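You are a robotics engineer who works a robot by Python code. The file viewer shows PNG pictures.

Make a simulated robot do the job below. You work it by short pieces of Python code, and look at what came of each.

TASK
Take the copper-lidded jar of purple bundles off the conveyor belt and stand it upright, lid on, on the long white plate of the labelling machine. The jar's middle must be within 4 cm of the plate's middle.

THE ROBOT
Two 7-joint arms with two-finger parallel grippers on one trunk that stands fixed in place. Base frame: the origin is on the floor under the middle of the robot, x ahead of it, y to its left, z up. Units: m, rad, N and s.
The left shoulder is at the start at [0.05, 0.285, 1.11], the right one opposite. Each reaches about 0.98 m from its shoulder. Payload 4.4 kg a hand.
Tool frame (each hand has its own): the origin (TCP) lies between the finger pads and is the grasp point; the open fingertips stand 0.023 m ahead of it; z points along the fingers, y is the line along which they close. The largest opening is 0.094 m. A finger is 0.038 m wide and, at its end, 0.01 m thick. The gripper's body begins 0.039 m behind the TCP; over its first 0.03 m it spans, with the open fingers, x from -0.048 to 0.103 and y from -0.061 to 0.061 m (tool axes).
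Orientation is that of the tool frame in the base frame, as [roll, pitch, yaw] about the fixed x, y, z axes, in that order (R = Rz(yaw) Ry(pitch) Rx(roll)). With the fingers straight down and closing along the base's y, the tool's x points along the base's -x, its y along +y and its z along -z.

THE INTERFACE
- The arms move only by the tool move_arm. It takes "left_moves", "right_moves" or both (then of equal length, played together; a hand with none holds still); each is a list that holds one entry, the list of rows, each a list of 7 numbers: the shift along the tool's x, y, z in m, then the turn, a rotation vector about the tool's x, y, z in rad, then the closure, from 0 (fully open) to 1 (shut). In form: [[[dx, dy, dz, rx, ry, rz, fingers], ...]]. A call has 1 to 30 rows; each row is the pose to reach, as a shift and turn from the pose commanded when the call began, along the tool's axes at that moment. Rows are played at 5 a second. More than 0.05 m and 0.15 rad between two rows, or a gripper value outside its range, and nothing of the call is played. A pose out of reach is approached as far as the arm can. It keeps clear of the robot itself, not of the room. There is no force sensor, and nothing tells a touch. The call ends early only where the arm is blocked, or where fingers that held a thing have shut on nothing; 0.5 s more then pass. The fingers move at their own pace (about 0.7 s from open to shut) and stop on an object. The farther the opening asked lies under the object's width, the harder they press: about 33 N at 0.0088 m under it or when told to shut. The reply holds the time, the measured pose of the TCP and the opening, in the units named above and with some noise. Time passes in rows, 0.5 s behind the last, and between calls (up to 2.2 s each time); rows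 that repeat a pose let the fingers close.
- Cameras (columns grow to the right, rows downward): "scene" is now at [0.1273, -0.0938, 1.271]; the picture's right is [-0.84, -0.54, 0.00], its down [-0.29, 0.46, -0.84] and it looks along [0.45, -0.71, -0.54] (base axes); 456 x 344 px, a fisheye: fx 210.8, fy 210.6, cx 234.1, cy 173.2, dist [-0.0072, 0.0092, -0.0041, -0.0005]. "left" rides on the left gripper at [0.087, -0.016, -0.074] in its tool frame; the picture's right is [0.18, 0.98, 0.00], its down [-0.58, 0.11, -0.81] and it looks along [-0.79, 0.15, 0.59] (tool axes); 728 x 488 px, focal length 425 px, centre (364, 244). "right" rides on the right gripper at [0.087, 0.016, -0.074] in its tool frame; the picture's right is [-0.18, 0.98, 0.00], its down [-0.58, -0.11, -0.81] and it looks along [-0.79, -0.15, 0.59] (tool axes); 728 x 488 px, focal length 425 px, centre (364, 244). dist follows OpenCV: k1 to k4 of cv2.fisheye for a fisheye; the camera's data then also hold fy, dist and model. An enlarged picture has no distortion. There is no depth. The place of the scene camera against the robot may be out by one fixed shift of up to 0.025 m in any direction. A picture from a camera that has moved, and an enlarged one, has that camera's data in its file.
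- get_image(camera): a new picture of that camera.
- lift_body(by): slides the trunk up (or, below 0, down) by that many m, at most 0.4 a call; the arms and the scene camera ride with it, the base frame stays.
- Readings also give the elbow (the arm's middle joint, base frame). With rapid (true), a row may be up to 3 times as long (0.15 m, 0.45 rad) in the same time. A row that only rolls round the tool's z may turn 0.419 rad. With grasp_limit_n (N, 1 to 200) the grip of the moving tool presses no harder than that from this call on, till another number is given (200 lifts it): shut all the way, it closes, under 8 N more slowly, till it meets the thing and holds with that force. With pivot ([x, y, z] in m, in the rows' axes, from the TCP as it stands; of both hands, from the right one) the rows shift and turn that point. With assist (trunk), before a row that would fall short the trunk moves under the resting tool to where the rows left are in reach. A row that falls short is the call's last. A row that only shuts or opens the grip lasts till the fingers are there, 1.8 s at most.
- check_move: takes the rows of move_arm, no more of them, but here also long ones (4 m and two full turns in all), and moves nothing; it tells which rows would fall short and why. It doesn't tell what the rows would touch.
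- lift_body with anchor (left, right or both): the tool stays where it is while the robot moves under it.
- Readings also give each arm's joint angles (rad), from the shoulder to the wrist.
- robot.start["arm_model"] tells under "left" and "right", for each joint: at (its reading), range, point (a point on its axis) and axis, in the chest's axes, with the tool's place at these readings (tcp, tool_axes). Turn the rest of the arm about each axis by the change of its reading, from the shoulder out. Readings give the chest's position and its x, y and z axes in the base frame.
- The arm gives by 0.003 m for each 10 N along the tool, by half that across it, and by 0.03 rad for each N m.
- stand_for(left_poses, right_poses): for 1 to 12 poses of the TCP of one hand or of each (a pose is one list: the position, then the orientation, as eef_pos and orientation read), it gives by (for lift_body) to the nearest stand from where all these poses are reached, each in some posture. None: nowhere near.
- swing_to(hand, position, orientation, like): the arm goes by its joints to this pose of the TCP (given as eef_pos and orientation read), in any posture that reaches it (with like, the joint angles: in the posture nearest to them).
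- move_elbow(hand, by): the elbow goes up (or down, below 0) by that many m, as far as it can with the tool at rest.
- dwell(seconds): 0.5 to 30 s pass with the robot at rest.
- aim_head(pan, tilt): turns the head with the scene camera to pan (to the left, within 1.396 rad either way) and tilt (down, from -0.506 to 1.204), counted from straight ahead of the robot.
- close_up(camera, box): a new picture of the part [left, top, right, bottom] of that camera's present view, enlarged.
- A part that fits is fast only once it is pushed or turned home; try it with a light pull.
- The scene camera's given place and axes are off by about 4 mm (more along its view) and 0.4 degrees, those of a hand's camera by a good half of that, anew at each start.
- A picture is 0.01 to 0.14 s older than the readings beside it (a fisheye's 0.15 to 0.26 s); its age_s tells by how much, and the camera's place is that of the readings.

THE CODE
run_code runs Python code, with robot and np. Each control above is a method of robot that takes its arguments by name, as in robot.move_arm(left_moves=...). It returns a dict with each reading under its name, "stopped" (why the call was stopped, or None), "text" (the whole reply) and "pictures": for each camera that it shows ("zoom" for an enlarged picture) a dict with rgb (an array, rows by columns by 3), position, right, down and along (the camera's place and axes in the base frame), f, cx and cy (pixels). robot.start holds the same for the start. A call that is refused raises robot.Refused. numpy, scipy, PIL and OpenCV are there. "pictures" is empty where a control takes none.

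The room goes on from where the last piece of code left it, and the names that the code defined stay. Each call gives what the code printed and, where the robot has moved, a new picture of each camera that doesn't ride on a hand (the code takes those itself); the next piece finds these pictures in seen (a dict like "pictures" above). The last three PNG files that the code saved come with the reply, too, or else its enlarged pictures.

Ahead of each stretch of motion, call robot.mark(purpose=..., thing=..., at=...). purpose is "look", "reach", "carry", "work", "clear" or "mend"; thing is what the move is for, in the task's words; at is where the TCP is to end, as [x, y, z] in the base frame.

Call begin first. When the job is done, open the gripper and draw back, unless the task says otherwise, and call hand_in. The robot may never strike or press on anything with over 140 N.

Request:
begin()

```text
The code runs in /workdir/runs/start0.
time_s: 0.0
left_eef_pos: [0.5044, -0.0843, 1.2422]
left_orientation: [3.141, -0.001, -3.141]
left_gripper_width: 0.094
left_joint angles: [1.864, 0.023, -1.197, 1.393, -1.328, 1.984, -1.665]
left_elbow: [0.4508, 0.2768, 1.2394]
right_eef_pos: [0.4248, -0.5454, 1.1708]
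right_orientation: [3.142, 0.001, -3.141]
right_gripper_width: 0.094
right_joint angles: [0.08, 1.883, 0.258, 1.906, 1.986, -1.775, 0.407]
right_elbow: [0.0583, -0.6832, 1.2456]
trunk travel left (down, up): [-0.189, 0.374]
chest position: [-0.0003, 0.0008, 1.1101]
chest axes: [[1.0, 0.0, 0.0], [0.0, 1.0, 0.0], [0.0, 0.0, 1.0]]
head pan, tilt: [-1.004, 0.571]
at 0 s; pictures: scene
```

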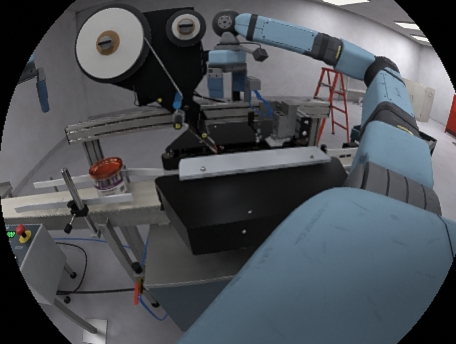

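```python
from PIL import Image
import json
print(robot.start.keys())
print(robot.start['arm_model'])
sc=robot.start['pictures']['scene']
print({k:v for k,v in sc.items() if k!='rgb'})
def save(p,name,scale=1):
    im=Image.fromarray(p['rgb'])
    if scale!=1: im=im.resize((int(im.width*scale),int(im.height*scale)),Image.LANCZOS)
    im.save(name)
save(sc,'scene.png',3)
L0=robot.get_image(camera='left')['pictures']['left']; save(L0,'left.png')
R0=robot.get_image(camera='right')['pictures']['right']; save(R0,'right.png')
for p in (L0,R0): print({k:v for k,v in p.items() if k!='rgb'})
```

```text
dict_keys(['stopped', 'text', 'time_s', 'left_eef_pos', 'left_orientation', 'left_gripper_width', 'left_joint angles', 'left_elbow', 'right_eef_pos', 'right_orientation', 'right_gripper_width', 'right_joint angles', 'right_elbow', 'trunk travel left (down, up)', 'chest position', 'chest axes', 'head pan, tilt', 'pictures', 'arm_model'])
{'left': {'at': [1.86366, 0.02286, -1.19695, 1.39207, -1.32785, 1.98374, -1.6647], 'range': [[-1.15192, 2.96706], [-0.40143, 2.56563], [-2.56563, 2.56563], [0.03491, 2.51327], [-2.86234, 2.86234], [-2.00713, 2.00713], [-3.00197, 3.00197]], 'point': [[0.05, 0.2094, 0.0], [0.05, 0.285, 0.0], [0.1706, 0.2879, 0.0364], [0.4503, 0.276, 0.1283], [0.4805, 0.163, 0.1841], [0.504, -0.085, 0.2933], [0.5041, -0.085, 0.2383]], 'axis': [[0.0, -1.0, 0.0], [-0.2886, 0.0, 0.9574], [-0.9572, -0.0228, -0.2886], [0.2767, -0.3651, -0.8889], [-0.0865, 0.9118, -0.4014], [0.9955, 0.0946, 0.0004], [-0.0004, 0.0001, 1.0]], 'slides': [False, False, False, False, False, False, False], 'tcp': [0.5041, -0.085, 0.1313], 'tool_axes': [[-1.0, -0.0008, -0.0004], [-0.0008, 1.0, -0.0001], [0.0004, -0.0001, -1.0]]}, 'right': {'at': [0.08116, 1.88391, 0.25901, 1.90642, 1.98653, -1.7743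, 0.40649], 'range': [[-1.15192, 2.96706], [-0.40143, 2.56563], [-2.56563, 2.56563], [0.03491, 2.51327], [-2.86234, 2.86234], [-2.00713, 2.00713], [-3.00197, 3.00197]], 'point': [[0.05, -0.2094, 0.0], [0.05, -0.285, 0.0], [0.0469, -0.4049, 0.0387], [0.0584, -0.683, 0.1354], [0.1793, -0.6508, 0.1691], [0.4239, -0.5453, 0.2241], [0.4239, -0.5453, 0.1691]], 'axis': [[0.0, -1.0, 0.0], [-0.9967, 0.0, -0.081], [-0.0249, -0.9514, 0.307], [-0.3297, 0.2977, 0.8959], [0.8993, 0.3878, 0.2021], [0.396, -0.9183, 0.0002], [0.0, -0.0002, -1.0]], 'slides': [False, False, False, False, False, False, False], 'tcp': [0.4239, -0.5453, 0.0621], 'tool_axes': [[-1.0, -0.0006, 0.0], [-0.0006, 1.0, -0.0002], [0.0, -0.0002, -1.0]]}}
{'position': array([ 0.1273, -0.0938,  1.271 ]), 'right': array([-0.843, -0.538,  0.   ]), 'down': array([-0.2906,  0.4554, -0.8415]), 'along': array([ 0.4527, -0.7094, -0.5403]), 'f': 210.8, 'cx': 234.1, 'cy': 173.2, 'fy': 210.6, 'dist': array([-0.0072,  0.0092, -0.0041, -0.0005]), 'model': 'fisheye', 'age_s': 0.218}
{'position': array([ 0.416 , -0.1017,  1.3151]), 'right': array([-1.847e-01,  9.828e-01, -4.000e-04]), 'down': array([0.5805, 0.1094, 0.8069]), 'along': array([ 0.7931,  0.1487, -0.5907]), 'f': 424.7, 'cx': 364.0, 'cy': 244.0, 'age_s': 0.035}
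{'position': array([ 0.3369, -0.5296,  1.2465]), 'right': array([ 0.1832,  0.9831, -0.0016]), 'down': array([ 0.5814, -0.1071,  0.8065]), 'along': array([ 0.7927, -0.1486, -0.5912]), 'f': 424.7, 'cx': 364.0, 'cy': 244.0, 'age_s': 0.017}
at 0 s; pictures: scene.png, left.png, right.png
```

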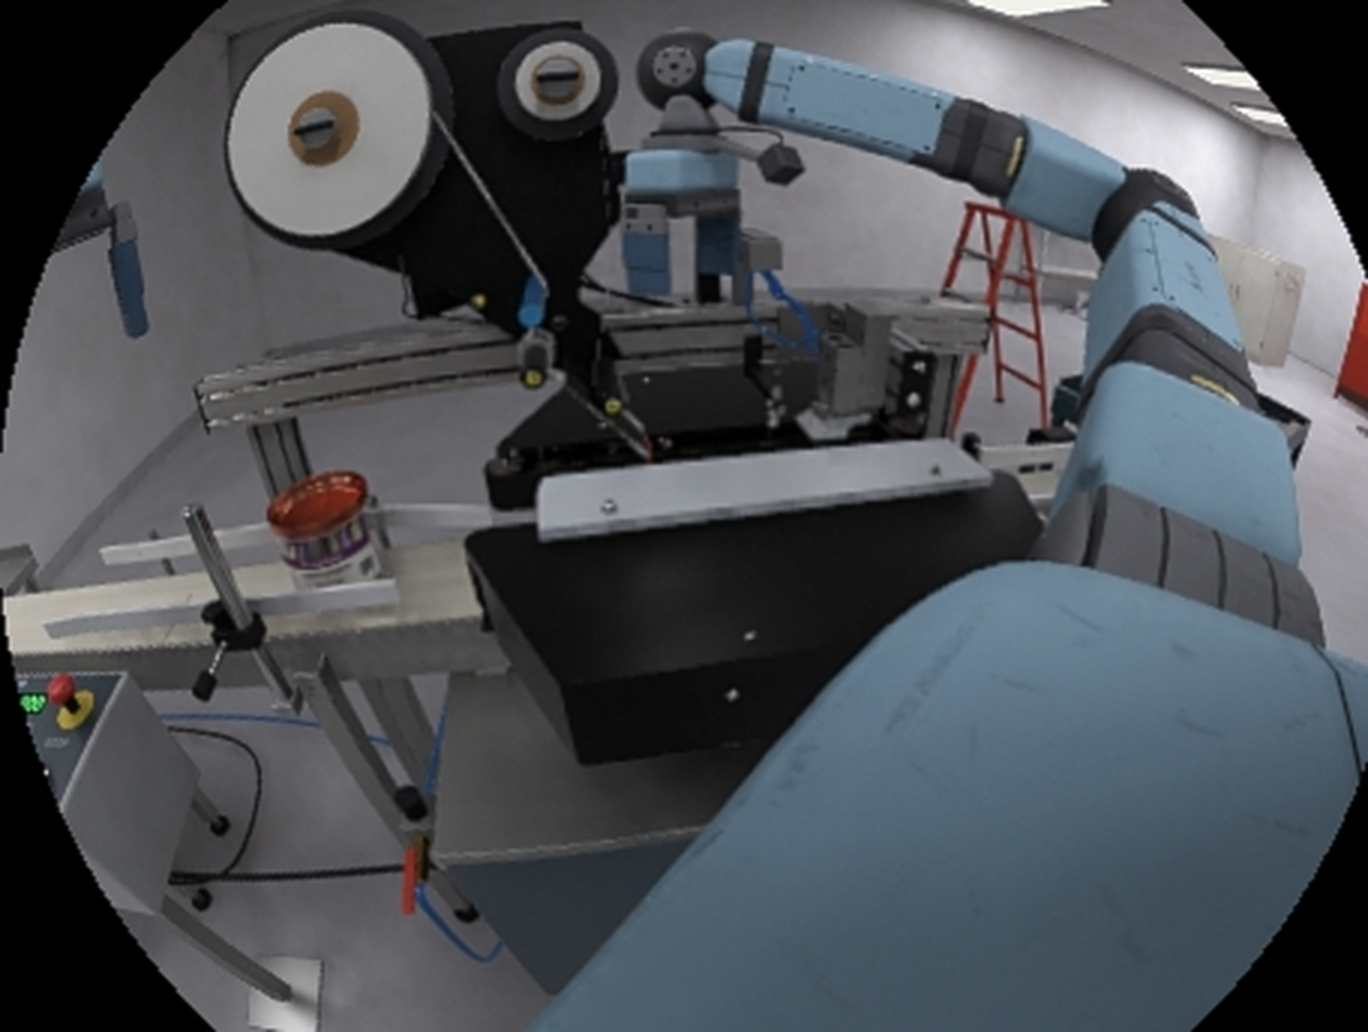

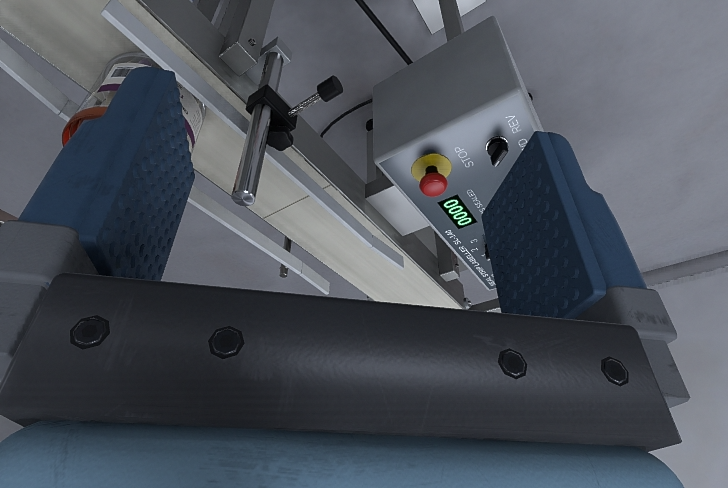

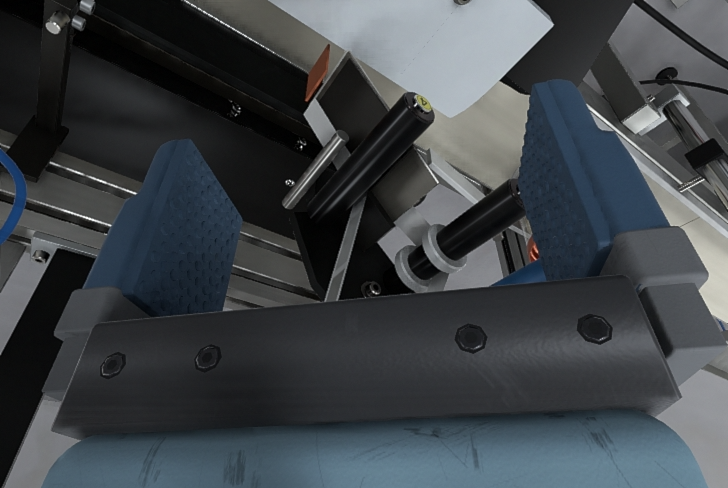

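```python
def cu(cam,box,name):
    r=robot.close_up(camera=cam,box=box); p=r['pictures']['zoom']; save(p,name)
    print(name,p['rgb'].shape,{k:v for k,v in p.items() if k!='rgb'}); return p
Zj=cu('scene',[75,140,145,210],'zj.png')
Zp=cu('scene',[165,105,345,225],'zp.png')
Zlj=cu('left',[40,20,280,200],'zlj.png')
```

```text
zj.png (456, 456, 3) {'position': array([ 0.1273, -0.0938,  1.271 ]), 'right': array([-0.843, -0.538,  0.   ]), 'down': array([-0.2906,  0.4554, -0.8415]), 'along': array([ 0.4527, -0.7094, -0.5403]), 'f': 901.3, 'cx': 861.8, 'cy': 217.8, 'age_s': 0.218}
zp.png (456, 456, 3) {'position': array([ 0.1273, -0.0938,  1.271 ]), 'right': array([-0.843, -0.538,  0.   ]), 'down': array([-0.2906,  0.4554, -0.8415]), 'along': array([ 0.4527, -0.7094, -0.5403]), 'f': 474.9, 'cx': 167.8, 'cy': 250.4, 'age_s': 0.218}
zlj.png (488, 728, 3) {'position': array([ 0.416 , -0.1017,  1.3151]), 'right': array([-1.847e-01,  9.828e-01, -4.000e-04]), 'down': array([0.5805, 0.1094, 0.8069]), 'along': array([ 0.7931,  0.1487, -0.5907]), 'f': 1151.4, 'cx': 917.1, 'cy': 607.3, 'age_s': 0.035}
at 0 s; pictures: zj.png, zp.png, zlj.png
```

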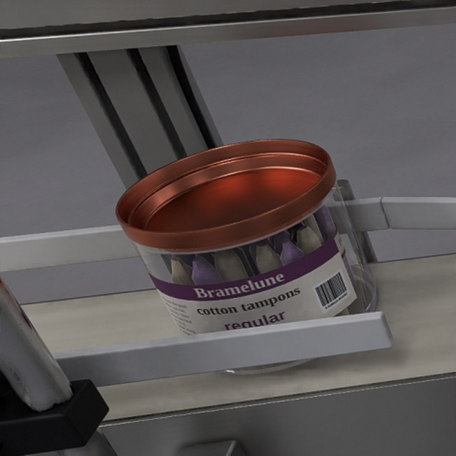

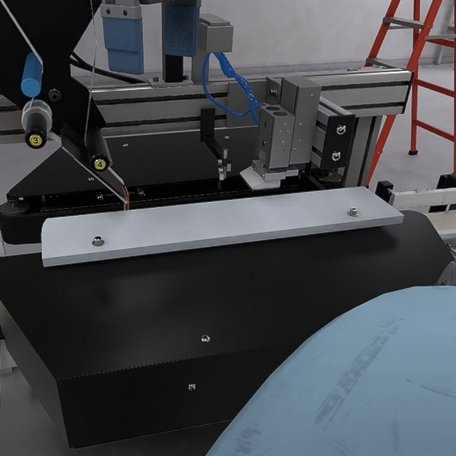

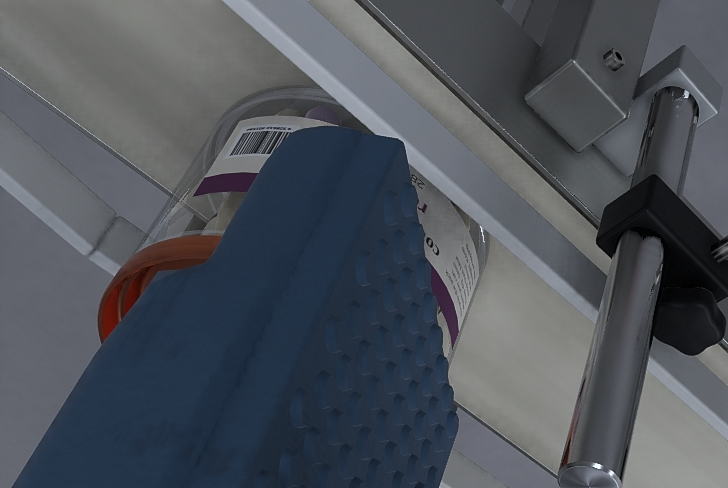

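```python
import cv2
def ray(p,u,v):
    if p.get('model')=='fisheye':
        K=np.array([[p['f'],0,p['cx']],[0,p['fy'],p['cy']],[0,0,1]])
        x,y=cv2.fisheye.undistortPoints(np.array([[[u,v]]],float),K,np.array(p['dist']))[0,0]
    else:
        x=(u-p['cx'])/p['f']; y=(v-p['cy'])/p['f']
    d=np.array(p['along'])+x*np.array(p['right'])+y*np.array(p['down'])
    return np.array(p['position']),d/np.linalg.norm(d)
def tri(*rs):
    A=np.zeros((3,3));b=np.zeros(3)
    for o,d in rs:
        M=np.eye(3)-np.outer(d,d);A+=M;b+=M@o
    X=np.linalg.solve(A,b)
    return X,[float(np.linalg.norm(np.cross(X-o,d))) for o,d in rs]
def atz(r,z):
    o,d=r; return o+d*(z-o[2])/d[2]
def proj(p,X):
    X=np.atleast_2d(X)-np.array(p['position'])
    c=np.stack([X@np.array(p['right']),X@np.array(p['down']),X@np.array(p['along'])],1)
    if p.get('model')=='fisheye':
        K=np.array([[p['f'],0,p['cx']],[0,p['fy'],p['cy']],[0,0,1]])
        return cv2.fisheye.distortPoints((c[:,:2]/c[:,2:])[None],K,np.array(p['dist']))[0]
    return np.stack([p['cx']+p['f']*c[:,0]/c[:,2],p['cy']+p['f']*c[:,1]/c[:,2]],1)
np.set_printoptions(precision=4,suppress=True)
Zpost=cu('scene',[10,150,100,240],'zpost.png'); save(Zpost,'zpost.png',2)
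Zpl=cu('scene',[165,135,235,195],'zpl.png'); save(Zpl,'zpl.png',2)
Zr=cu('right',[270,0,600,200],'zr.png')
```

```text
zpost.png (456, 456, 3) {'position': array([ 0.1273, -0.0938,  1.271 ]), 'right': array([-0.843, -0.538,  0.   ]), 'down': array([-0.2906,  0.4554, -0.8415]), 'along': array([ 0.4527, -0.7094, -0.5403]), 'f': 378.7, 'cx': 737.5, 'cy': 153.6, 'age_s': 0.218}
zpl.png (456, 456, 3) {'position': array([ 0.1273, -0.0938,  1.271 ]), 'right': array([-0.843, -0.538,  0.   ]), 'down': array([-0.2906,  0.4554, -0.8415]), 'along': array([ 0.4527, -0.7094, -0.5403]), 'f': 1307.4, 'cx': 450.2, 'cy': 281.8, 'age_s': 0.218}
zr.png (488, 728, 3) {'position': array([ 0.3369, -0.5296,  1.2465]), 'right': array([ 0.1832,  0.9831, -0.0016]), 'down': array([ 0.5814, -0.1071,  0.8065]), 'along': array([ 0.7927, -0.1486, -0.5912]), 'f': 936.9, 'cx': 207.4, 'cy': 538.3, 'age_s': 0.017}
at 0 s; pictures: zpost.png, zpl.png, zr.png
```

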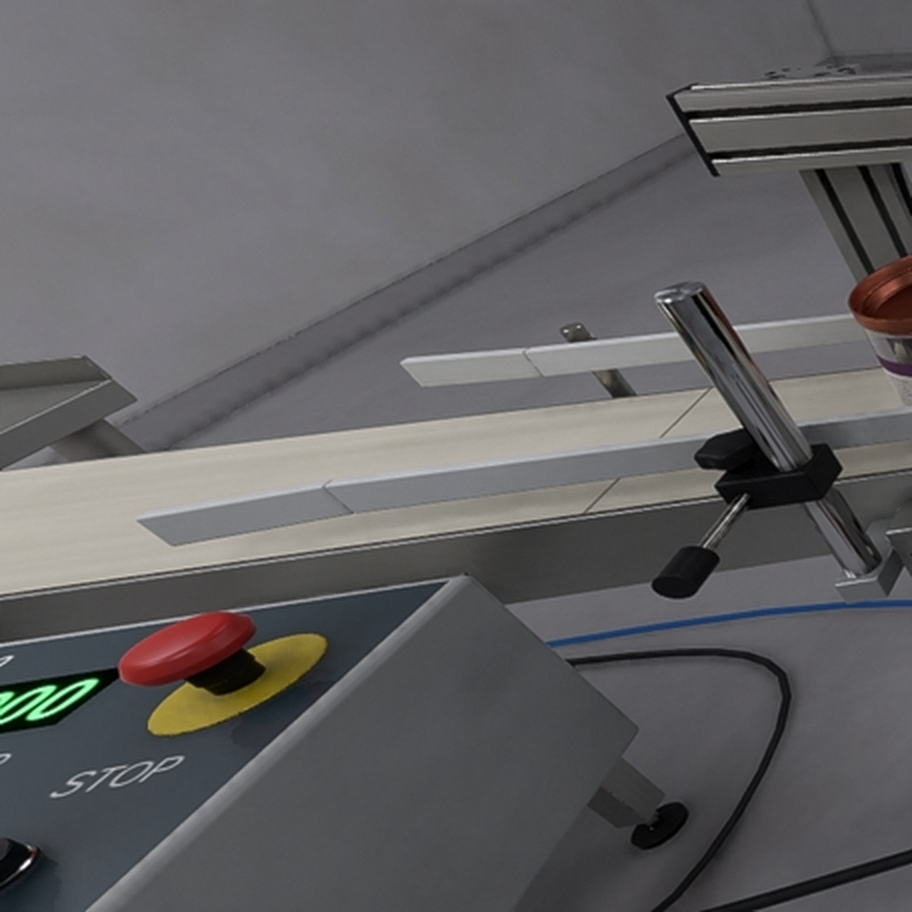

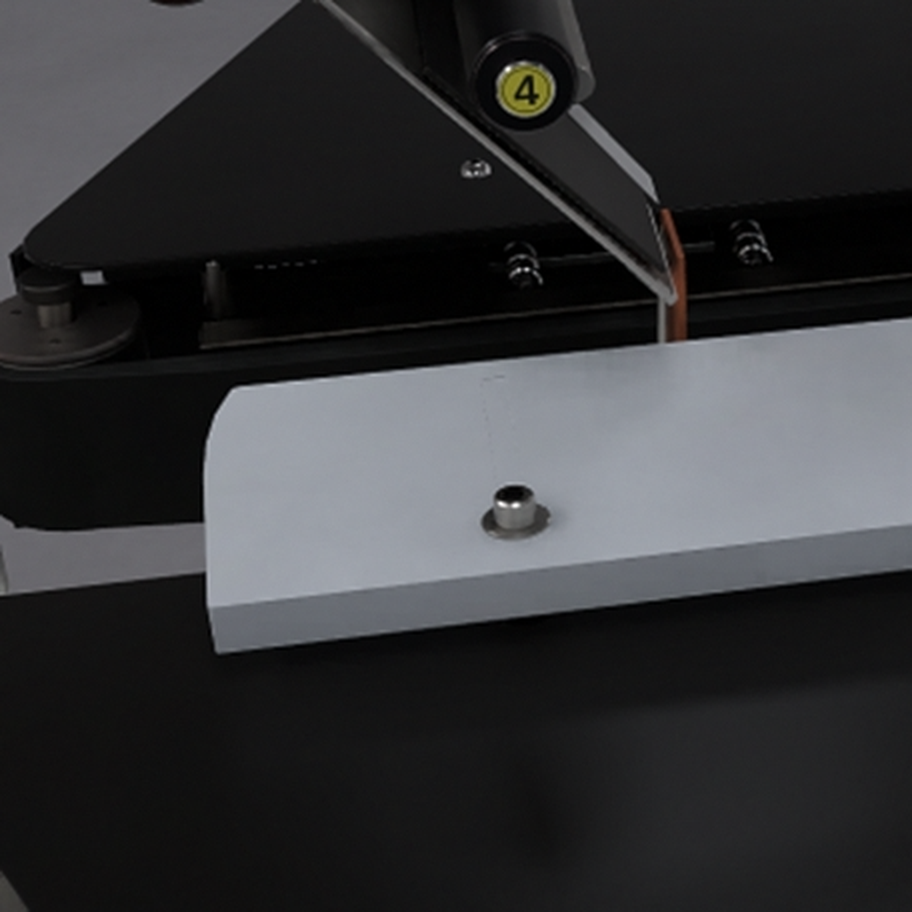

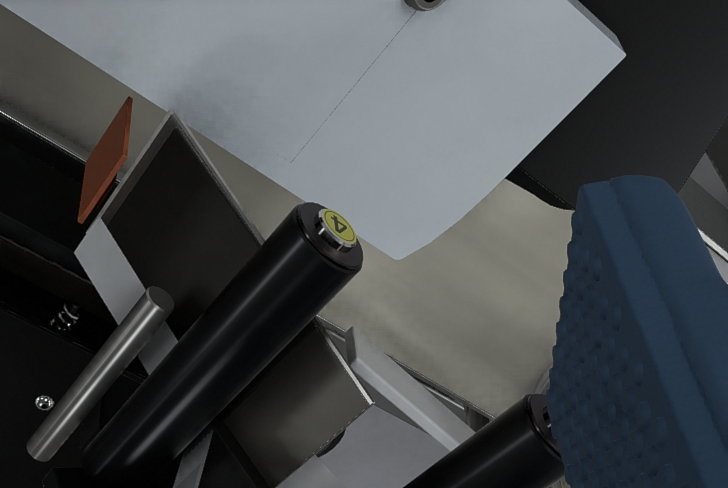

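```python
pairs={'4':((Zpl,525/2,90/2),(Zr,339,227)),
'pl_near':((Zpl,209/2,607/2),(Zr,625,55)),
'pl_far':((Zpl,233/2,388/2),(Zr,398,260)),
'scr':((Zpl,483/2,379/2),(Zr,291,161)),
'screw':((Zpl,475/2,168/2),(Zr,44,403)),
'post':((Zpost,680/2,293/2),(L0,244,198)),
'estop':((Zpost,185/2,643/2),(L0,432,186)),
'nrail':((Zpost,137/2,519/2),(L0,404,266)),
'frail':((Zpost,401/2,361/2),(L0,329,294)),
}
for k,(a,b) in pairs.items(): print(k,*tri(ray(*a),ray(*b)))
Zg=cu('scene',[195,20,275,110],'zg.png'); save(Zg,'zg.png',2)
Zl2=cu('left',[215,130,485,310],'zl2.png')
Zg2=cu('scene',[5,45,75,125],'zg2.png'); save(Zg2,'zg2.png',2)
```

```text
4 [ 0.496  -0.5214  1.0369] [0.005691673017714972, 0.005691673017715009]
pl_near [ 0.5153 -0.423   0.9438] [0.005566125737912616, 0.005566125737912473]
pl_far [ 0.5816 -0.4973  0.9453] [0.00538262265511248, 0.005382622655112428]
scr [ 0.5297 -0.5337  0.9474] [0.004682888694129181, 0.004682888694129123]
screw [ 0.6483 -0.6668  0.9269] [0.004383116446120926, 0.004383116446120846]
post [ 0.7462 -0.1628  1.0291] [0.0016400735066657067, 0.0016400735066657306]
estop [0.8003 0.0622 0.9215] [0.000397814501242228, 0.00039781450124225275]
nrail [1.0349 0.0869 0.8931] [0.0011151408091491402, 0.0011151408091491111]
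frail [ 1.1744 -0.0353  0.8856] [0.0033647162673159942, 0.0033647162673159973]
zg.png (456, 456, 3) {'position': array([ 0.1273, -0.0938,  1.271 ]), 'right': array([-0.843, -0.538,  0.   ]), 'down': array([-0.2906,  0.4554, -0.8415]), 'along': array([ 0.4527, -0.7094, -0.5403]), 'f': 762.1, 'cx': 223.6, 'cy': 692.0, 'age_s': 0.218}
zl2.png (488, 728, 3) {'position': array([ 0.416 , -0.1017,  1.3151]), 'right': array([-0.1847,  0.9828, -0.0004]), 'down': array([0.5805, 0.1094, 0.8069]), 'along': array([ 0.7931,  0.1487, -0.5907]), 'f': 1145.1, 'cx': 401.7, 'cy': 308.7, 'age_s': 0.035}
zg2.png (456, 456, 3) {'position': array([ 0.1273, -0.0938,  1.271 ]), 'right': array([-0.843, -0.538,  0.   ]), 'down': array([-0.2906,  0.4554, -0.8415]), 'along': array([ 0.4527, -0.7094, -0.5403]), 'f': 246.3, 'cx': 528.1, 'cy': 528.1, 'age_s': 0.218}
at 0 s; pictures: zg.png, zl2.png, zg2.png
```

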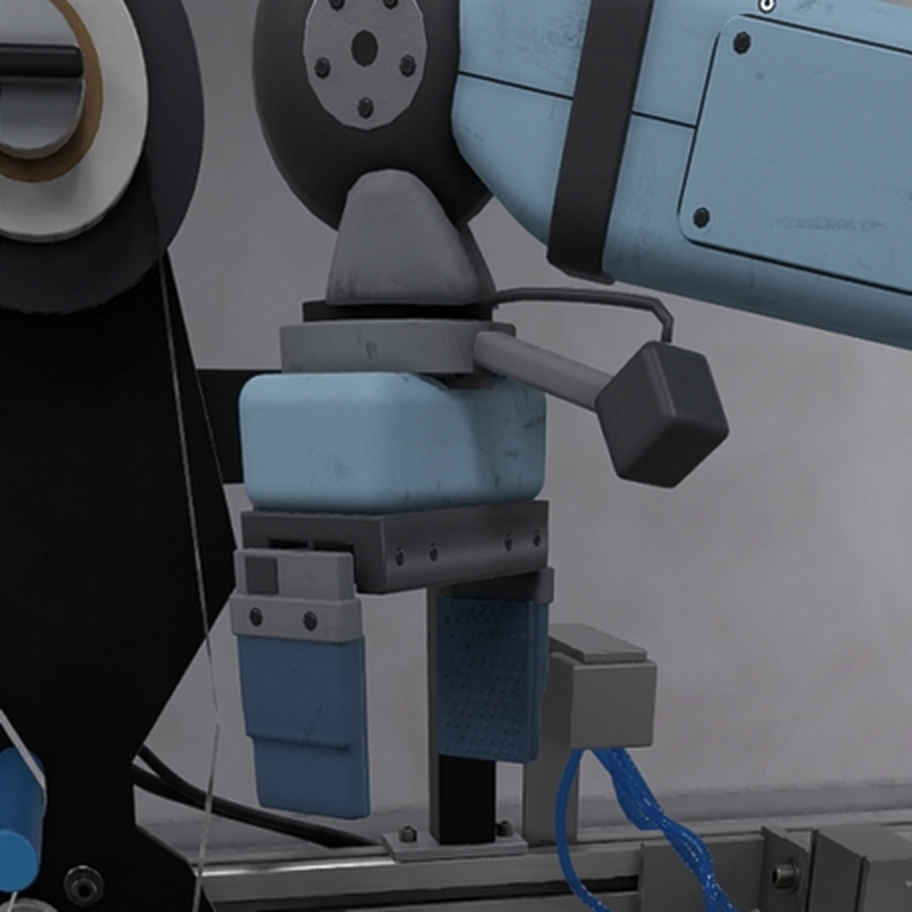

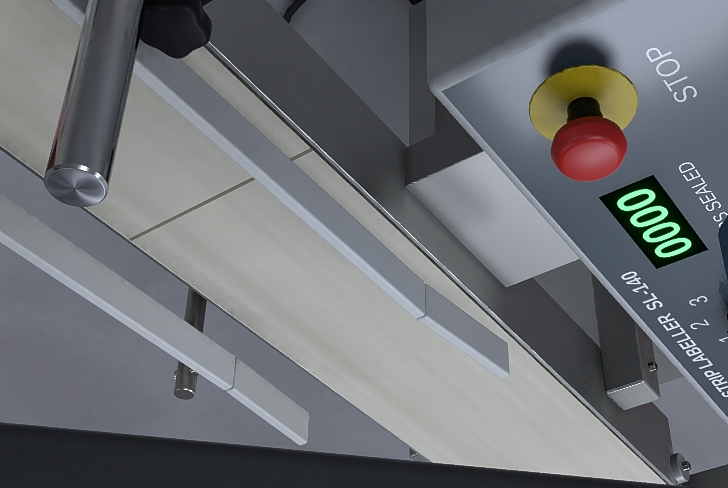

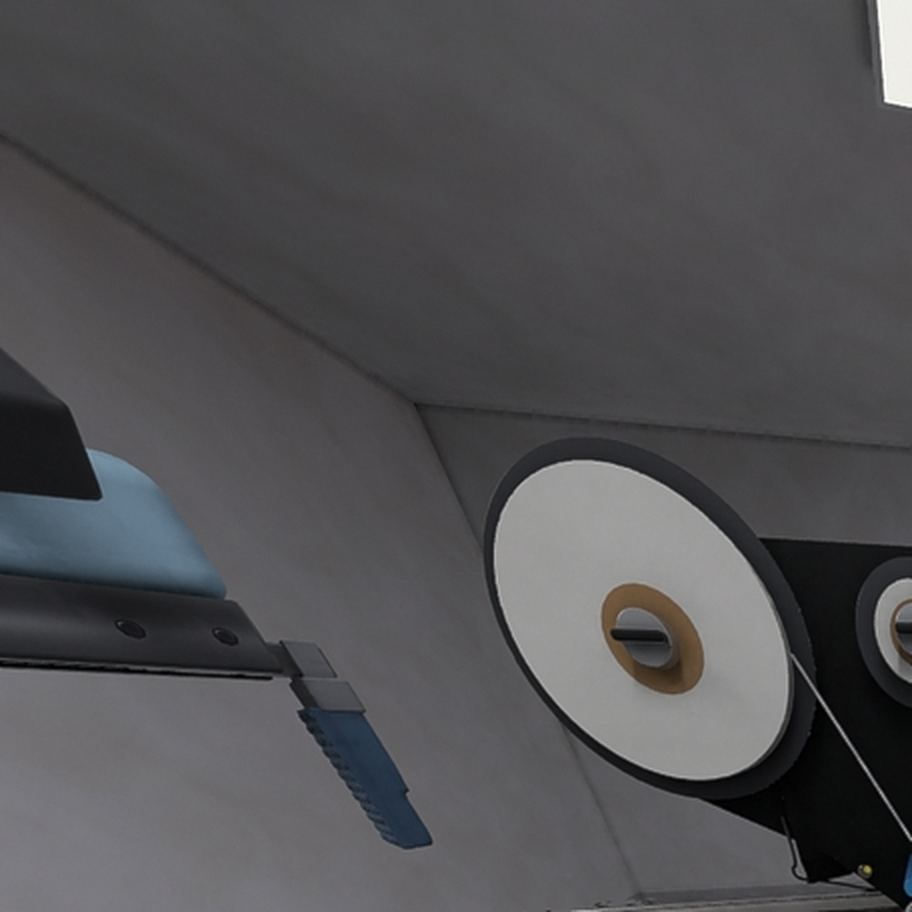

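```python
from scipy.optimize import least_squares
from scipy.spatial.transform import Rotation as Rot
pairs={'4':((Zpl,525/2,90/2),(Zr,339,227)),
'pl_near':((Zpl,209/2,607/2),(Zr,625,55)),
'pl_far':((Zpl,233/2,388/2),(Zr,398,260)),
'scr':((Zpl,483/2,379/2),(Zr,291,161)),
'screw':((Zpl,475/2,168/2),(Zr,44,403)),
'post':((Zpost,680/2,293/2),(Zl2,75,186)),
'nrail':((Zpost,137/2,519/2),(Zl2,506,377)),
'nrailj':((Zpost,326/2,484/2),(Zl2,423,317)),
'frail':((Zpost,401/2,361/2),(Zl2,305,444)),
'frailj':((Zpost,525/2,351/2),(Zl2,232,389)),
'seam1':((Zpost,586/2,512/2),(Zl2,312,150)),
'seam2':((Zpost,711/2,389/2),(Zl2,131,239)),
'fpost':((Zpost,572/2,327/2),(Zl2,184,395)),
'b1':((Zg,400/2,556/2),(R0,595,329)),
'b2':((Zg,433/2,552/2),(R0,471,338)),
'b3':((Zg,509/2,543/2),(R0,207,357)),
'b4':((Zg,537/2,539/2),(R0,113,365)),
'lb1':((Zg2,225/2,636/2),(L0,89,332)),
'lb2':((Zg2,131/2,629/2),(L0,226,342)),
}
T=np.array([0.4243,-0.5454,1.1712])
known=[((Zg,440/2,755/2),T+[.018,-.047,-.023]),((Zg,530/2,762/2),T+[-.018,-.047,-.023]),((Zg,260/2,808/2),T+[.018,.057,-.023]),((Zg,362/2,818/2),T+[-.018,.057,-.023])]
def which(p):
    x=p['position']
    return 0 if abs(x[0]-0.1273)<1e-3 else (1 if abs(x[0]-0.416)<1e-3 else 2)
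def corr(p,c):
    q=dict(p); R=Rot.from_rotvec(c[3:6]).as_matrix()
    q['position']=np.array(p['position'])+c[:3]
    for k in('right','down','along'): q[k]=R@np.array(p[k])
    return q
keys=list(pairs)
X0=np.array([tri(ray(*a),ray(*b))[0] for a,b in pairs.values()])
def res(x):
    C=x[:18].reshape(3,6);X=x[18:].reshape(-1,3);r=[]
    for k,Xi in zip(keys,X):
        for p,u,v in pairs[k]:
            r+=list((proj(corr(p,C[which(p)]),Xi)[0]-[u,v])/1.0)
    for (p,u,v),Xi in known: r+=list((proj(corr(p,C[0]),Xi)[0]-[u,v])/2.0)
    r+=list(C[0,:3]/0.015)+list(C[0,3:]/0.005)
    for i in(1,2): r+=list(C[i,:3]/0.002)+list(C[i,3:]/0.003)
    return np.array(r)
s=least_squares(res,np.r_[np.zeros(18),X0.ravel()])
C=s.x[:18].reshape(3,6);P=dict(zip(keys,s.x[18:].reshape(-1,3)))
print(C);print(s.fun)
print(np.sqrt(np.diag(np.linalg.inv(s.jac.T@s.jac)))[:30])
for k in P: print(k,P[k])
```

```text
[[-0.0083 -0.0038 -0.014   0.0069 -0.0034  0.007 ]
 [ 0.0004  0.0009 -0.0023 -0.0008 -0.0001 -0.001 ]
 [-0.0001 -0.     -0.0004  0.0007  0.0012 -0.0018]]
[ 0.2314  0.1439  0.0835  0.1421  0.3337  0.2064  0.1482  0.2513 -0.1193
 -0.0831 -0.0559 -0.1021 -0.1909 -0.1004 -0.0813 -0.1254 -0.4085 -0.2551
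 -0.1932 -0.3296  0.5742 -0.5825  0.3005  0.0001  0.5011 -0.1719  0.5305
  0.1974 -0.3431  0.1788 -0.3083 -0.0878  0.1242 -0.0823  0.1035  0.0218
 -0.3452  0.274  -0.2541 -0.0347 -0.6841  0.5025 -0.4998 -0.0852  0.0965
 -0.0915  0.0602  0.0026 -0.1488  0.1284 -0.1036 -0.0099 -0.0358 -0.0772
 -0.0052 -0.023   0.0024  0.0046  0.0004  0.0014 -0.0174 -0.0233 -0.0028
 -0.0082  0.0346  0.0379  0.0057  0.0143  0.4479 -0.6988  0.1287 -0.0538
 -0.2794  0.3034 -0.1062  0.005   0.798  -0.5318 -0.3629  0.2826  0.945
  0.053  -1.4615  1.0113 -0.5506 -0.2562 -0.9315  1.3885 -0.6771  1.407
  0.2249  0.4654 -1.1741 -0.2797 -0.0234 -0.3213 -0.0341 -0.0123 -0.1918
  0.2459  0.4158 -0.6139]
[0.0019 0.0022 0.0017 0.0026 0.003  0.0026 0.002  0.0018 0.0016 0.0027
 0.0028 0.0026 0.0014 0.0019 0.0009 0.0028 0.0025 0.0027 0.0019 0.002
 0.0016 0.0021 0.0017 0.0022 0.0027 0.002  0.0024 0.0023 0.0022 0.0023]
4 [ 0.4995 -0.5232  1.022 ]
pl_near [ 0.5167 -0.4217  0.9302]
pl_far [ 0.5864 -0.4983  0.9298]
scr [ 0.5345 -0.5359  0.9302]
screw [ 0.6617 -0.6767  0.9051]
post [ 0.7736 -0.1666  1.0041]
nrail [1.1103 0.108  0.8486]
nrailj [1.0399 0.0298 0.8534]
frail [ 1.2369 -0.0282  0.8495]
frailj [ 1.1659 -0.0927  0.848 ]
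seam1 [ 0.9614 -0.0596  0.7863]
seam2 [ 1.0772 -0.1762  0.7853]
fpost [ 1.177  -0.128   0.8507]
b1 [ 0.4006 -0.5067  1.2188]
b2 [ 0.4011 -0.5247  1.2186]
b3 [ 0.4021 -0.5699  1.2181]
b4 [ 0.4028 -0.5889  1.2179]
lb1 [ 0.4761 -0.1277  1.2883]
lb2 [ 0.4776 -0.1099  1.2877]
at 0 s; pictures: none, as the robot has not moved
```

```python
def cc(p): return corr(p,C[which(p)])
Zj=cu('scene',[82,148,138,204],'zj.png'); save(Zj,'zj.png',2)
Zpr=cu('scene',[285,130,345,180],'zpr.png'); save(Zpr,'zpr.png',2)
Zrj=cu('right',[470,150,728,350],'zrj.png')
```

```text
zj.png (456, 456, 3) {'position': array([ 0.1273, -0.0938,  1.271 ]), 'right': array([-0.843, -0.538,  0.   ]), 'down': array([-0.2906,  0.4554, -0.8415]), 'along': array([ 0.4527, -0.7094, -0.5403]), 'f': 1142.0, 'cx': 1016.7, 'cy': 208.8, 'age_s': 0.218}
zpr.png (456, 456, 3) {'position': array([ 0.1273, -0.0938,  1.271 ]), 'right': array([-0.843, -0.538,  0.   ]), 'down': array([-0.2906,  0.4554, -0.8415]), 'along': array([ 0.4527, -0.7094, -0.5403]), 'f': 1321.4, 'cx': -325.9, 'cy': 356.5, 'age_s': 0.218}
zrj.png (488, 728, 3) {'position': array([ 0.3369, -0.5296,  1.2465]), 'right': array([ 0.1832,  0.9831, -0.0016]), 'down': array([ 0.5814, -0.1071,  0.8065]), 'along': array([ 0.7927, -0.1486, -0.5912]), 'f': 1036.3, 'cx': -160.2, 'cy': 229.4, 'age_s': 0.017}
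at 0 s; pictures: zj.png, zpr.png, zrj.png
```

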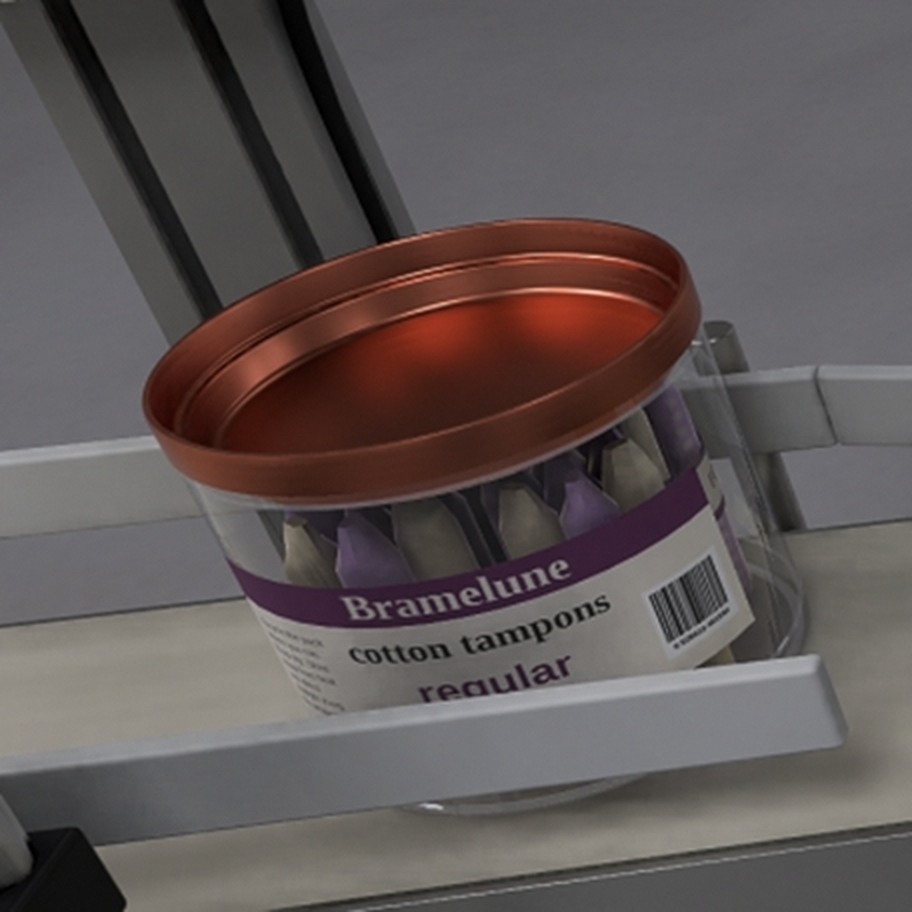

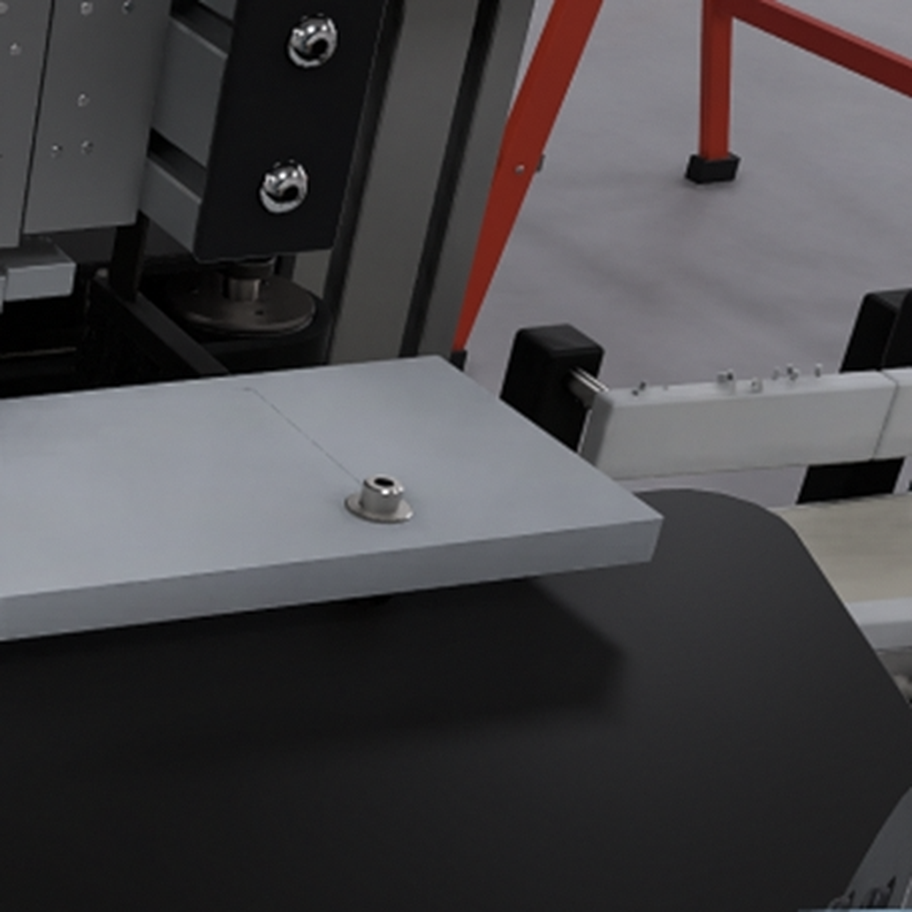

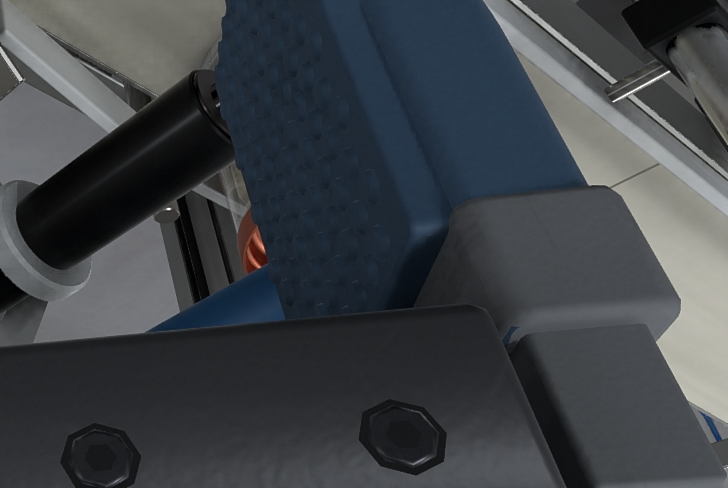

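```python
rim=np.array([(143,405),(152,375),(190,335),(250,294),(320,263),(400,238),(480,223),(550,218),(620,224),(665,241),(688,272),(680,305),(640,346),(560,393),(480,422),(400,443),(320,455),(250,457),(190,446),(155,428)])/2
def fitc(pts):
    A=np.c_[2*pts[:,:2],np.ones(len(pts))];s=np.linalg.lstsq(A,(pts[:,:2]**2).sum(1),rcond=None)[0]
    r=np.sqrt(s[2]+s[0]**2+s[1]**2);return s[:2],r,np.std(np.linalg.norm(pts[:,:2]-s[:2],axis=1))
for z in (0.88,0.9,0.91,0.92,0.93,0.95):
    pts=np.array([atz(ray(cc(Zj),*q),z) for q in rim]);print(z,fitc(pts))
# barcode label corners
for a,b in [((668,656),(294,126)),((734,615),(245,126)),((711,549),(223,158)),((754,621),(240,119)),((698,463),(194,195))]:
    print(tri(ray(cc(Zj),a[0]/2,a[1]/2),ray(cc(Zlj),*b)))
pr_near=atz(ray(cc(Zpr),662/2,518/2),0.930);pr_far=atz(ray(cc(Zpr),437/2,355/2),0.930)
print(pr_near,pr_far,P['pl_near'],P['pl_far'])
print('bolts',atz(ray(cc(Zpr),379/2,506/2),0.930),atz(ray(cc(Zpl),516/2,521/2),0.930))
print('rail end',atz(ray(cc(Zj),818/2,657/2),0.852))
```

```text
0.88 (array([ 0.9098, -0.3498]), np.float64(0.0762448206861908), np.float64(0.0005123690714541951))
0.9 (array([ 0.8678, -0.3364]), np.float64(0.07220029496592), np.float64(0.00048518965298204145))
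0.91 (array([ 0.8468, -0.3298]), np.float64(0.07017803210579057), np.float64(0.0004715999437459746))
0.92 (array([ 0.8259, -0.3231]), np.float64(0.06815576924565984), np.float64(0.0004580102345098871))
0.93 (array([ 0.8049, -0.3164]), np.float64(0.06613350638552833), np.float64(0.0004444205252738255))
0.95 (array([ 0.763, -0.303]), np.float64(0.06208898066526159), np.float64(0.00041724110680166555))
(array([ 0.7558, -0.3241,  0.8283]), [0.001270013409581915, 0.0012700134095818278])
(array([ 0.7618, -0.3477,  0.8256]), [0.0010008296088869898, 0.0010008296088870872])
(array([ 0.7629, -0.3491,  0.8497]), [0.0011710903464031725, 0.0011710903464032783])
(array([ 0.7633, -0.3527,  0.819 ]), [0.0006643354021004116, 0.0006643354021006246])
(array([ 0.7642, -0.3537,  0.8767]), [0.00033795837513190733, 0.00033795837513189616])
[ 0.1621 -0.7764  0.93  ] [ 0.2348 -0.8449  0.93  ] [ 0.5167 -0.4217  0.9302] [ 0.5864 -0.4983  0.9298]
bolts [ 0.2245 -0.7446  0.93  ] [ 0.4823 -0.4871  0.93  ]
rail end [ 0.6836 -0.3329  0.852 ]
at 0 s; pictures: none, as the robot has not moved
```

```python
Za=cu('left',[50,85,150,165],'za.png'); save(Za,'za.png',1.6)
Zb=cu('scene',[106,152,134,180],'zb.png'); save(Zb,'zb.png',2)
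Zc=cu('scene',[84,160,112,188],'zc.png'); save(Zc,'zc.png',2)
```

```text
za.png (488, 728, 3) {'position': array([ 0.416 , -0.1017,  1.3151]), 'right': array([-0.1847,  0.9828, -0.0004]), 'down': array([0.5805, 0.1094, 0.8069]), 'along': array([ 0.7931,  0.1487, -0.5907]), 'f': 2590.6, 'cx': 1974.4, 'cy': 969.9, 'age_s': 0.035}
zb.png (456, 456, 3) {'position': array([ 0.1273, -0.0938,  1.271 ]), 'right': array([-0.843, -0.538,  0.   ]), 'down': array([-0.2906,  0.4554, -0.8415]), 'along': array([ 0.4527, -0.7094, -0.5403]), 'f': 1701.1, 'cx': 1261.4, 'cy': 294.9, 'age_s': 0.218}
zc.png (456, 456, 3) {'position': array([ 0.1273, -0.0938,  1.271 ]), 'right': array([-0.843, -0.538,  0.   ]), 'down': array([-0.2906,  0.4554, -0.8415]), 'along': array([ 0.4527, -0.7094, -0.5403]), 'f': 1701.1, 'cx': 1523.5, 'cy': 220.0, 'age_s': 0.218}
at 0 s; pictures: za.png, zb.png, zc.png
```

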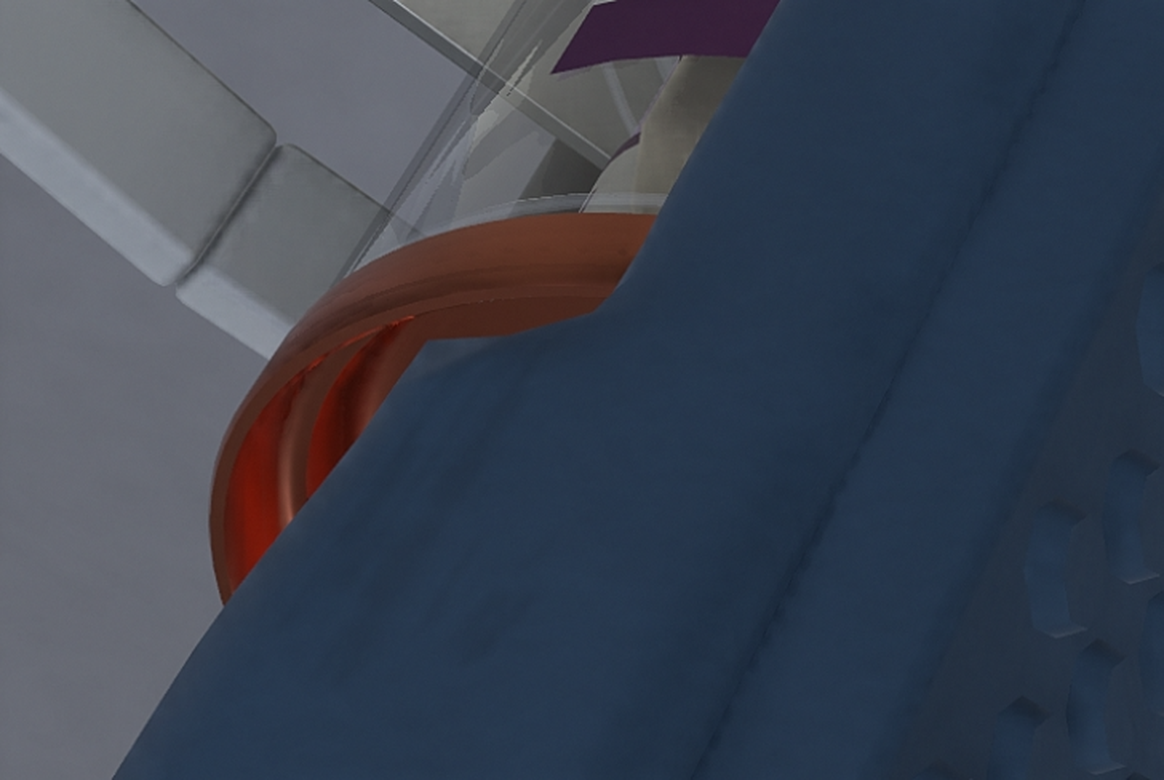

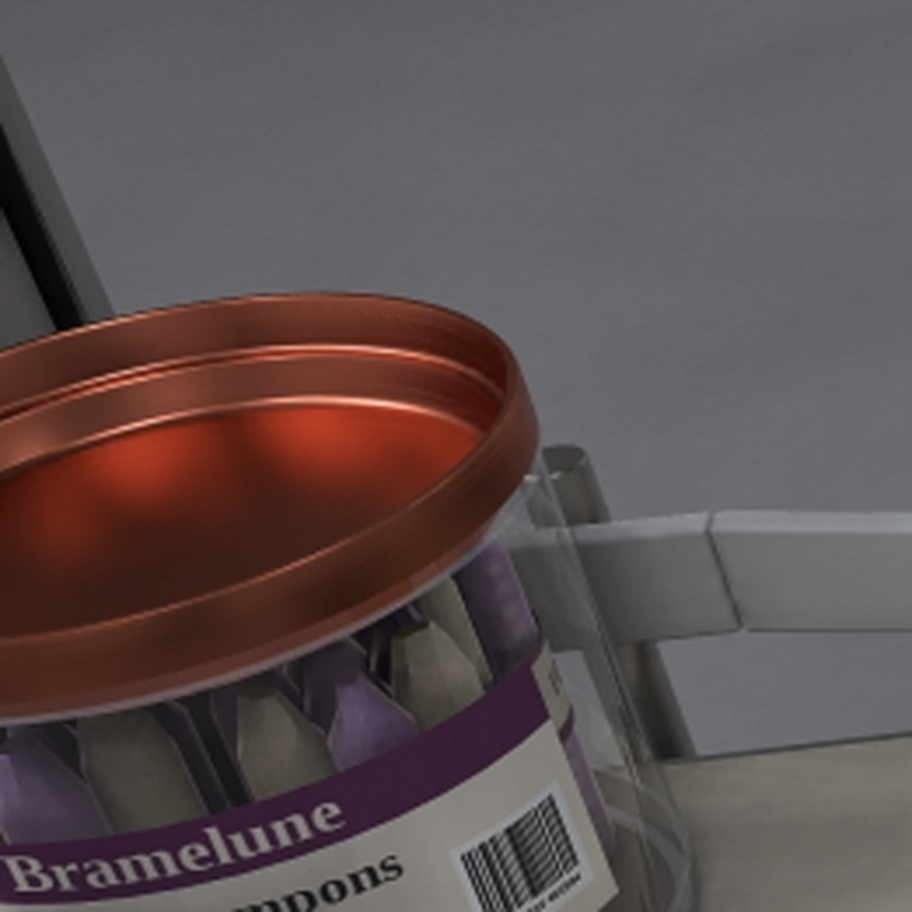

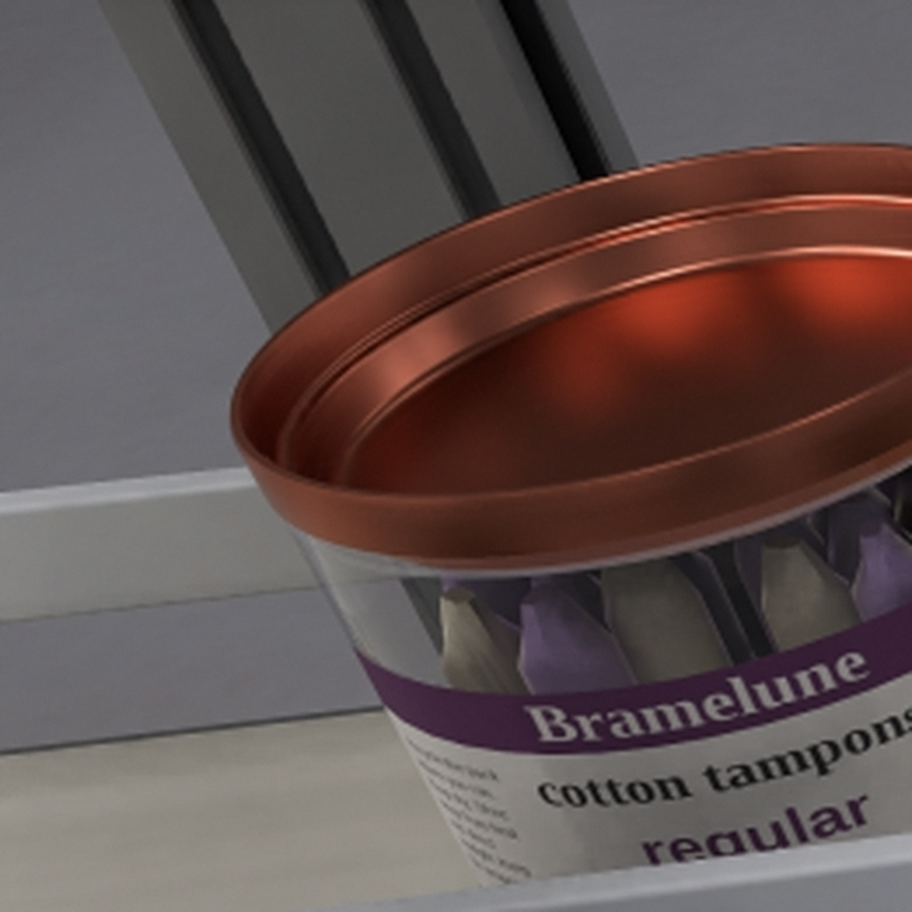

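```python
th=np.linspace(0,2*np.pi,3000)
def circ(c,r,z): return np.c_[c[0]+r*np.cos(th),c[1]+r*np.sin(th),np.full_like(th,z)]
def cdist(p,pts,c,r,z):
    q=proj(p,circ(c,r,z)).astype(np.float32)
    out=[]
    q=proj(p,circ(c,r,z))
    for a in pts:
        i=min(np.argmin(((q-a)**2).sum(1)),len(q)-2); t=q[i+1]-q[i];t/=np.linalg.norm(t)
        out.append(t[0]*(a-q[i])[1]-t[1]*(a-q[i])[0])
    return np.array(out)
rimL=np.array([(222,600),(212,560),(212,510),(228,450),(275,380),(340,330),(420,300),(520,286),(610,285)])/1.6
s=least_squares(lambda x:np.r_[cdist(cc(Zj),rim,x[:2],x[2],x[3]),cdist(cc(Za),rimL,x[:2],x[2],x[3])/3],[.823,-.322,.068,.92]);print(s.x,s.fun)
jc=s.x[:2];jr=s.x[2];jz=s.x[3]
rings={'ledge_in':([(292,460),(310,415),(370,355),(470,295),(600,243),(720,215),(850,205)],[(20,412),(150,372),(300,355),(420,365),(490,395)]),
'floor':([(350,480),(380,430),(450,372),(560,315),(700,272),(850,255)],[(20,470),(150,425),(300,405),(400,410),(470,428)]),
'skirt':([(290,525),(350,555),(450,570),(550,565),(700,535),(850,480)],[(20,720),(150,695),(300,635),(420,570),(520,485)])}
for k,(a,b) in rings.items():
    s=least_squares(lambda x:np.r_[cdist(cc(Zc),np.array(a)/2,jc,*x),cdist(cc(Zb),np.array(b)/2,jc,*x)],[.065,.905]);print(k,s.x,jz-s.x[1],s.fun)
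# wall radius from silhouette
for p,u,v in [(Zc,315/2,575/2),(Zc,357/2,650/2),(Zb,560/2,510/2),(Zb,640/2,710/2),(Za,400/1.6,190/1.6),(Za,500/1.6,30/1.6),(Zlj,487,262),(Zlj,452,355)]:
    o,d=ray(cc(p),u,v);dd=d[:2]/np.linalg.norm(d[:2]);w=jc-o[:2];print('wall',dd[0]*w[1]-dd[1]*w[0])
bot=np.array([(410,808),(470,817),(540,812),(600,796),(645,778),(803,640),(806,600)])/2
botL=np.array([(225,115),(255,93),(290,86),(325,90)])
s=least_squares(lambda x:np.r_[cdist(cc(Zj),bot,jc,*x),cdist(cc(Zlj),botL,jc,*x)],[.065,.79]);print('bottom',s.x,s.fun)
```

```text
[ 0.8271 -0.3237  0.0685  0.9195] [ 0.6993 -0.3561 -1.0606  0.1052  0.1723  0.2344 -0.1466 -0.5436 -1.0102
 -1.5081 -0.882   0.1624  0.2109  0.3695 -0.4956 -0.4844 -0.4153 -0.0508
 -0.2851  0.585   1.0017  1.2555  0.7634  0.0161 -0.3554  0.0984  0.0621
 -0.2664 -0.0728]
ledge_in [0.0633 0.9073] 0.012185547392860596 [ 1.9114 -0.0105 -0.4205 -0.0604  0.9112  0.5126 -0.9546  0.6929  1.4931
 -0.648  -2.0881 -1.7974]
floor [0.0583 0.8978] 0.021725061307550364 [ 0.0822 -1.0866 -0.6794  0.2339  0.2495 -0.7535  0.8262  1.6639 -0.34
 -1.1325  1.2205]
skirt [0.0682 0.9046] 0.014854677695611773 [ 1.1513  0.8778  1.721   1.6792  0.9601 -0.5487  3.9512  2.7535 -3.1392
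 -5.3969 -3.9595]
wall -0.06820486350213312
wall -0.06801851445696225
wall 0.06592649116820917
wall 0.06680467195124765
wall 0.06772868617509947
wall 0.06798966956705971
wall -0.06768487167841711
wall -0.06671536572877776
bottom [0.067  0.7892] [-1.5771  0.1132  1.3925  1.0358  0.3578 -2.8876 -1.0025  1.4326  1.4434
  0.6323 -1.6165]
at 0 s; pictures: none, as the robot has not moved
```

```python
Zh=cu('scene',[65,0,215,150],'zh.png'); save(Zh,'zh.png',2.2)
Zh2=cu('scene',[150,75,230,155],'zh2.png'); save(Zh2,'zh2.png',2)
Zh3=cu('right',[270,80,570,310],'zh3.png'); save(Zh3,'zh3.png',1.5)
```

```text
zh.png (456, 456, 3) {'position': array([ 0.1273, -0.0938,  1.271 ]), 'right': array([-0.843, -0.538,  0.   ]), 'down': array([-0.2906,  0.4554, -0.8415]), 'along': array([ 0.4527, -0.7094, -0.5403]), 'f': 222.1, 'cx': 476.1, 'cy': 476.1, 'age_s': 0.218}
zh2.png (456, 456, 3) {'position': array([ 0.1273, -0.0938,  1.271 ]), 'right': array([-0.843, -0.538,  0.   ]), 'down': array([-0.2906,  0.4554, -0.8415]), 'along': array([ 0.4527, -0.7094, -0.5403]), 'f': 1013.7, 'cx': 470.5, 'cy': 543.9, 'age_s': 0.218}
zh3.png (488, 728, 3) {'position': array([ 0.3369, -0.5296,  1.2465]), 'right': array([ 0.1832,  0.9831, -0.0016]), 'down': array([ 0.5814, -0.1071,  0.8065]), 'along': array([ 0.7927, -0.1486, -0.5912]), 'f': 901.1, 'cx': 245.2, 'cy': 348.0, 'age_s': 0.017}
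at 0 s; pictures: zh.png, zh2.png, zh3.png
```

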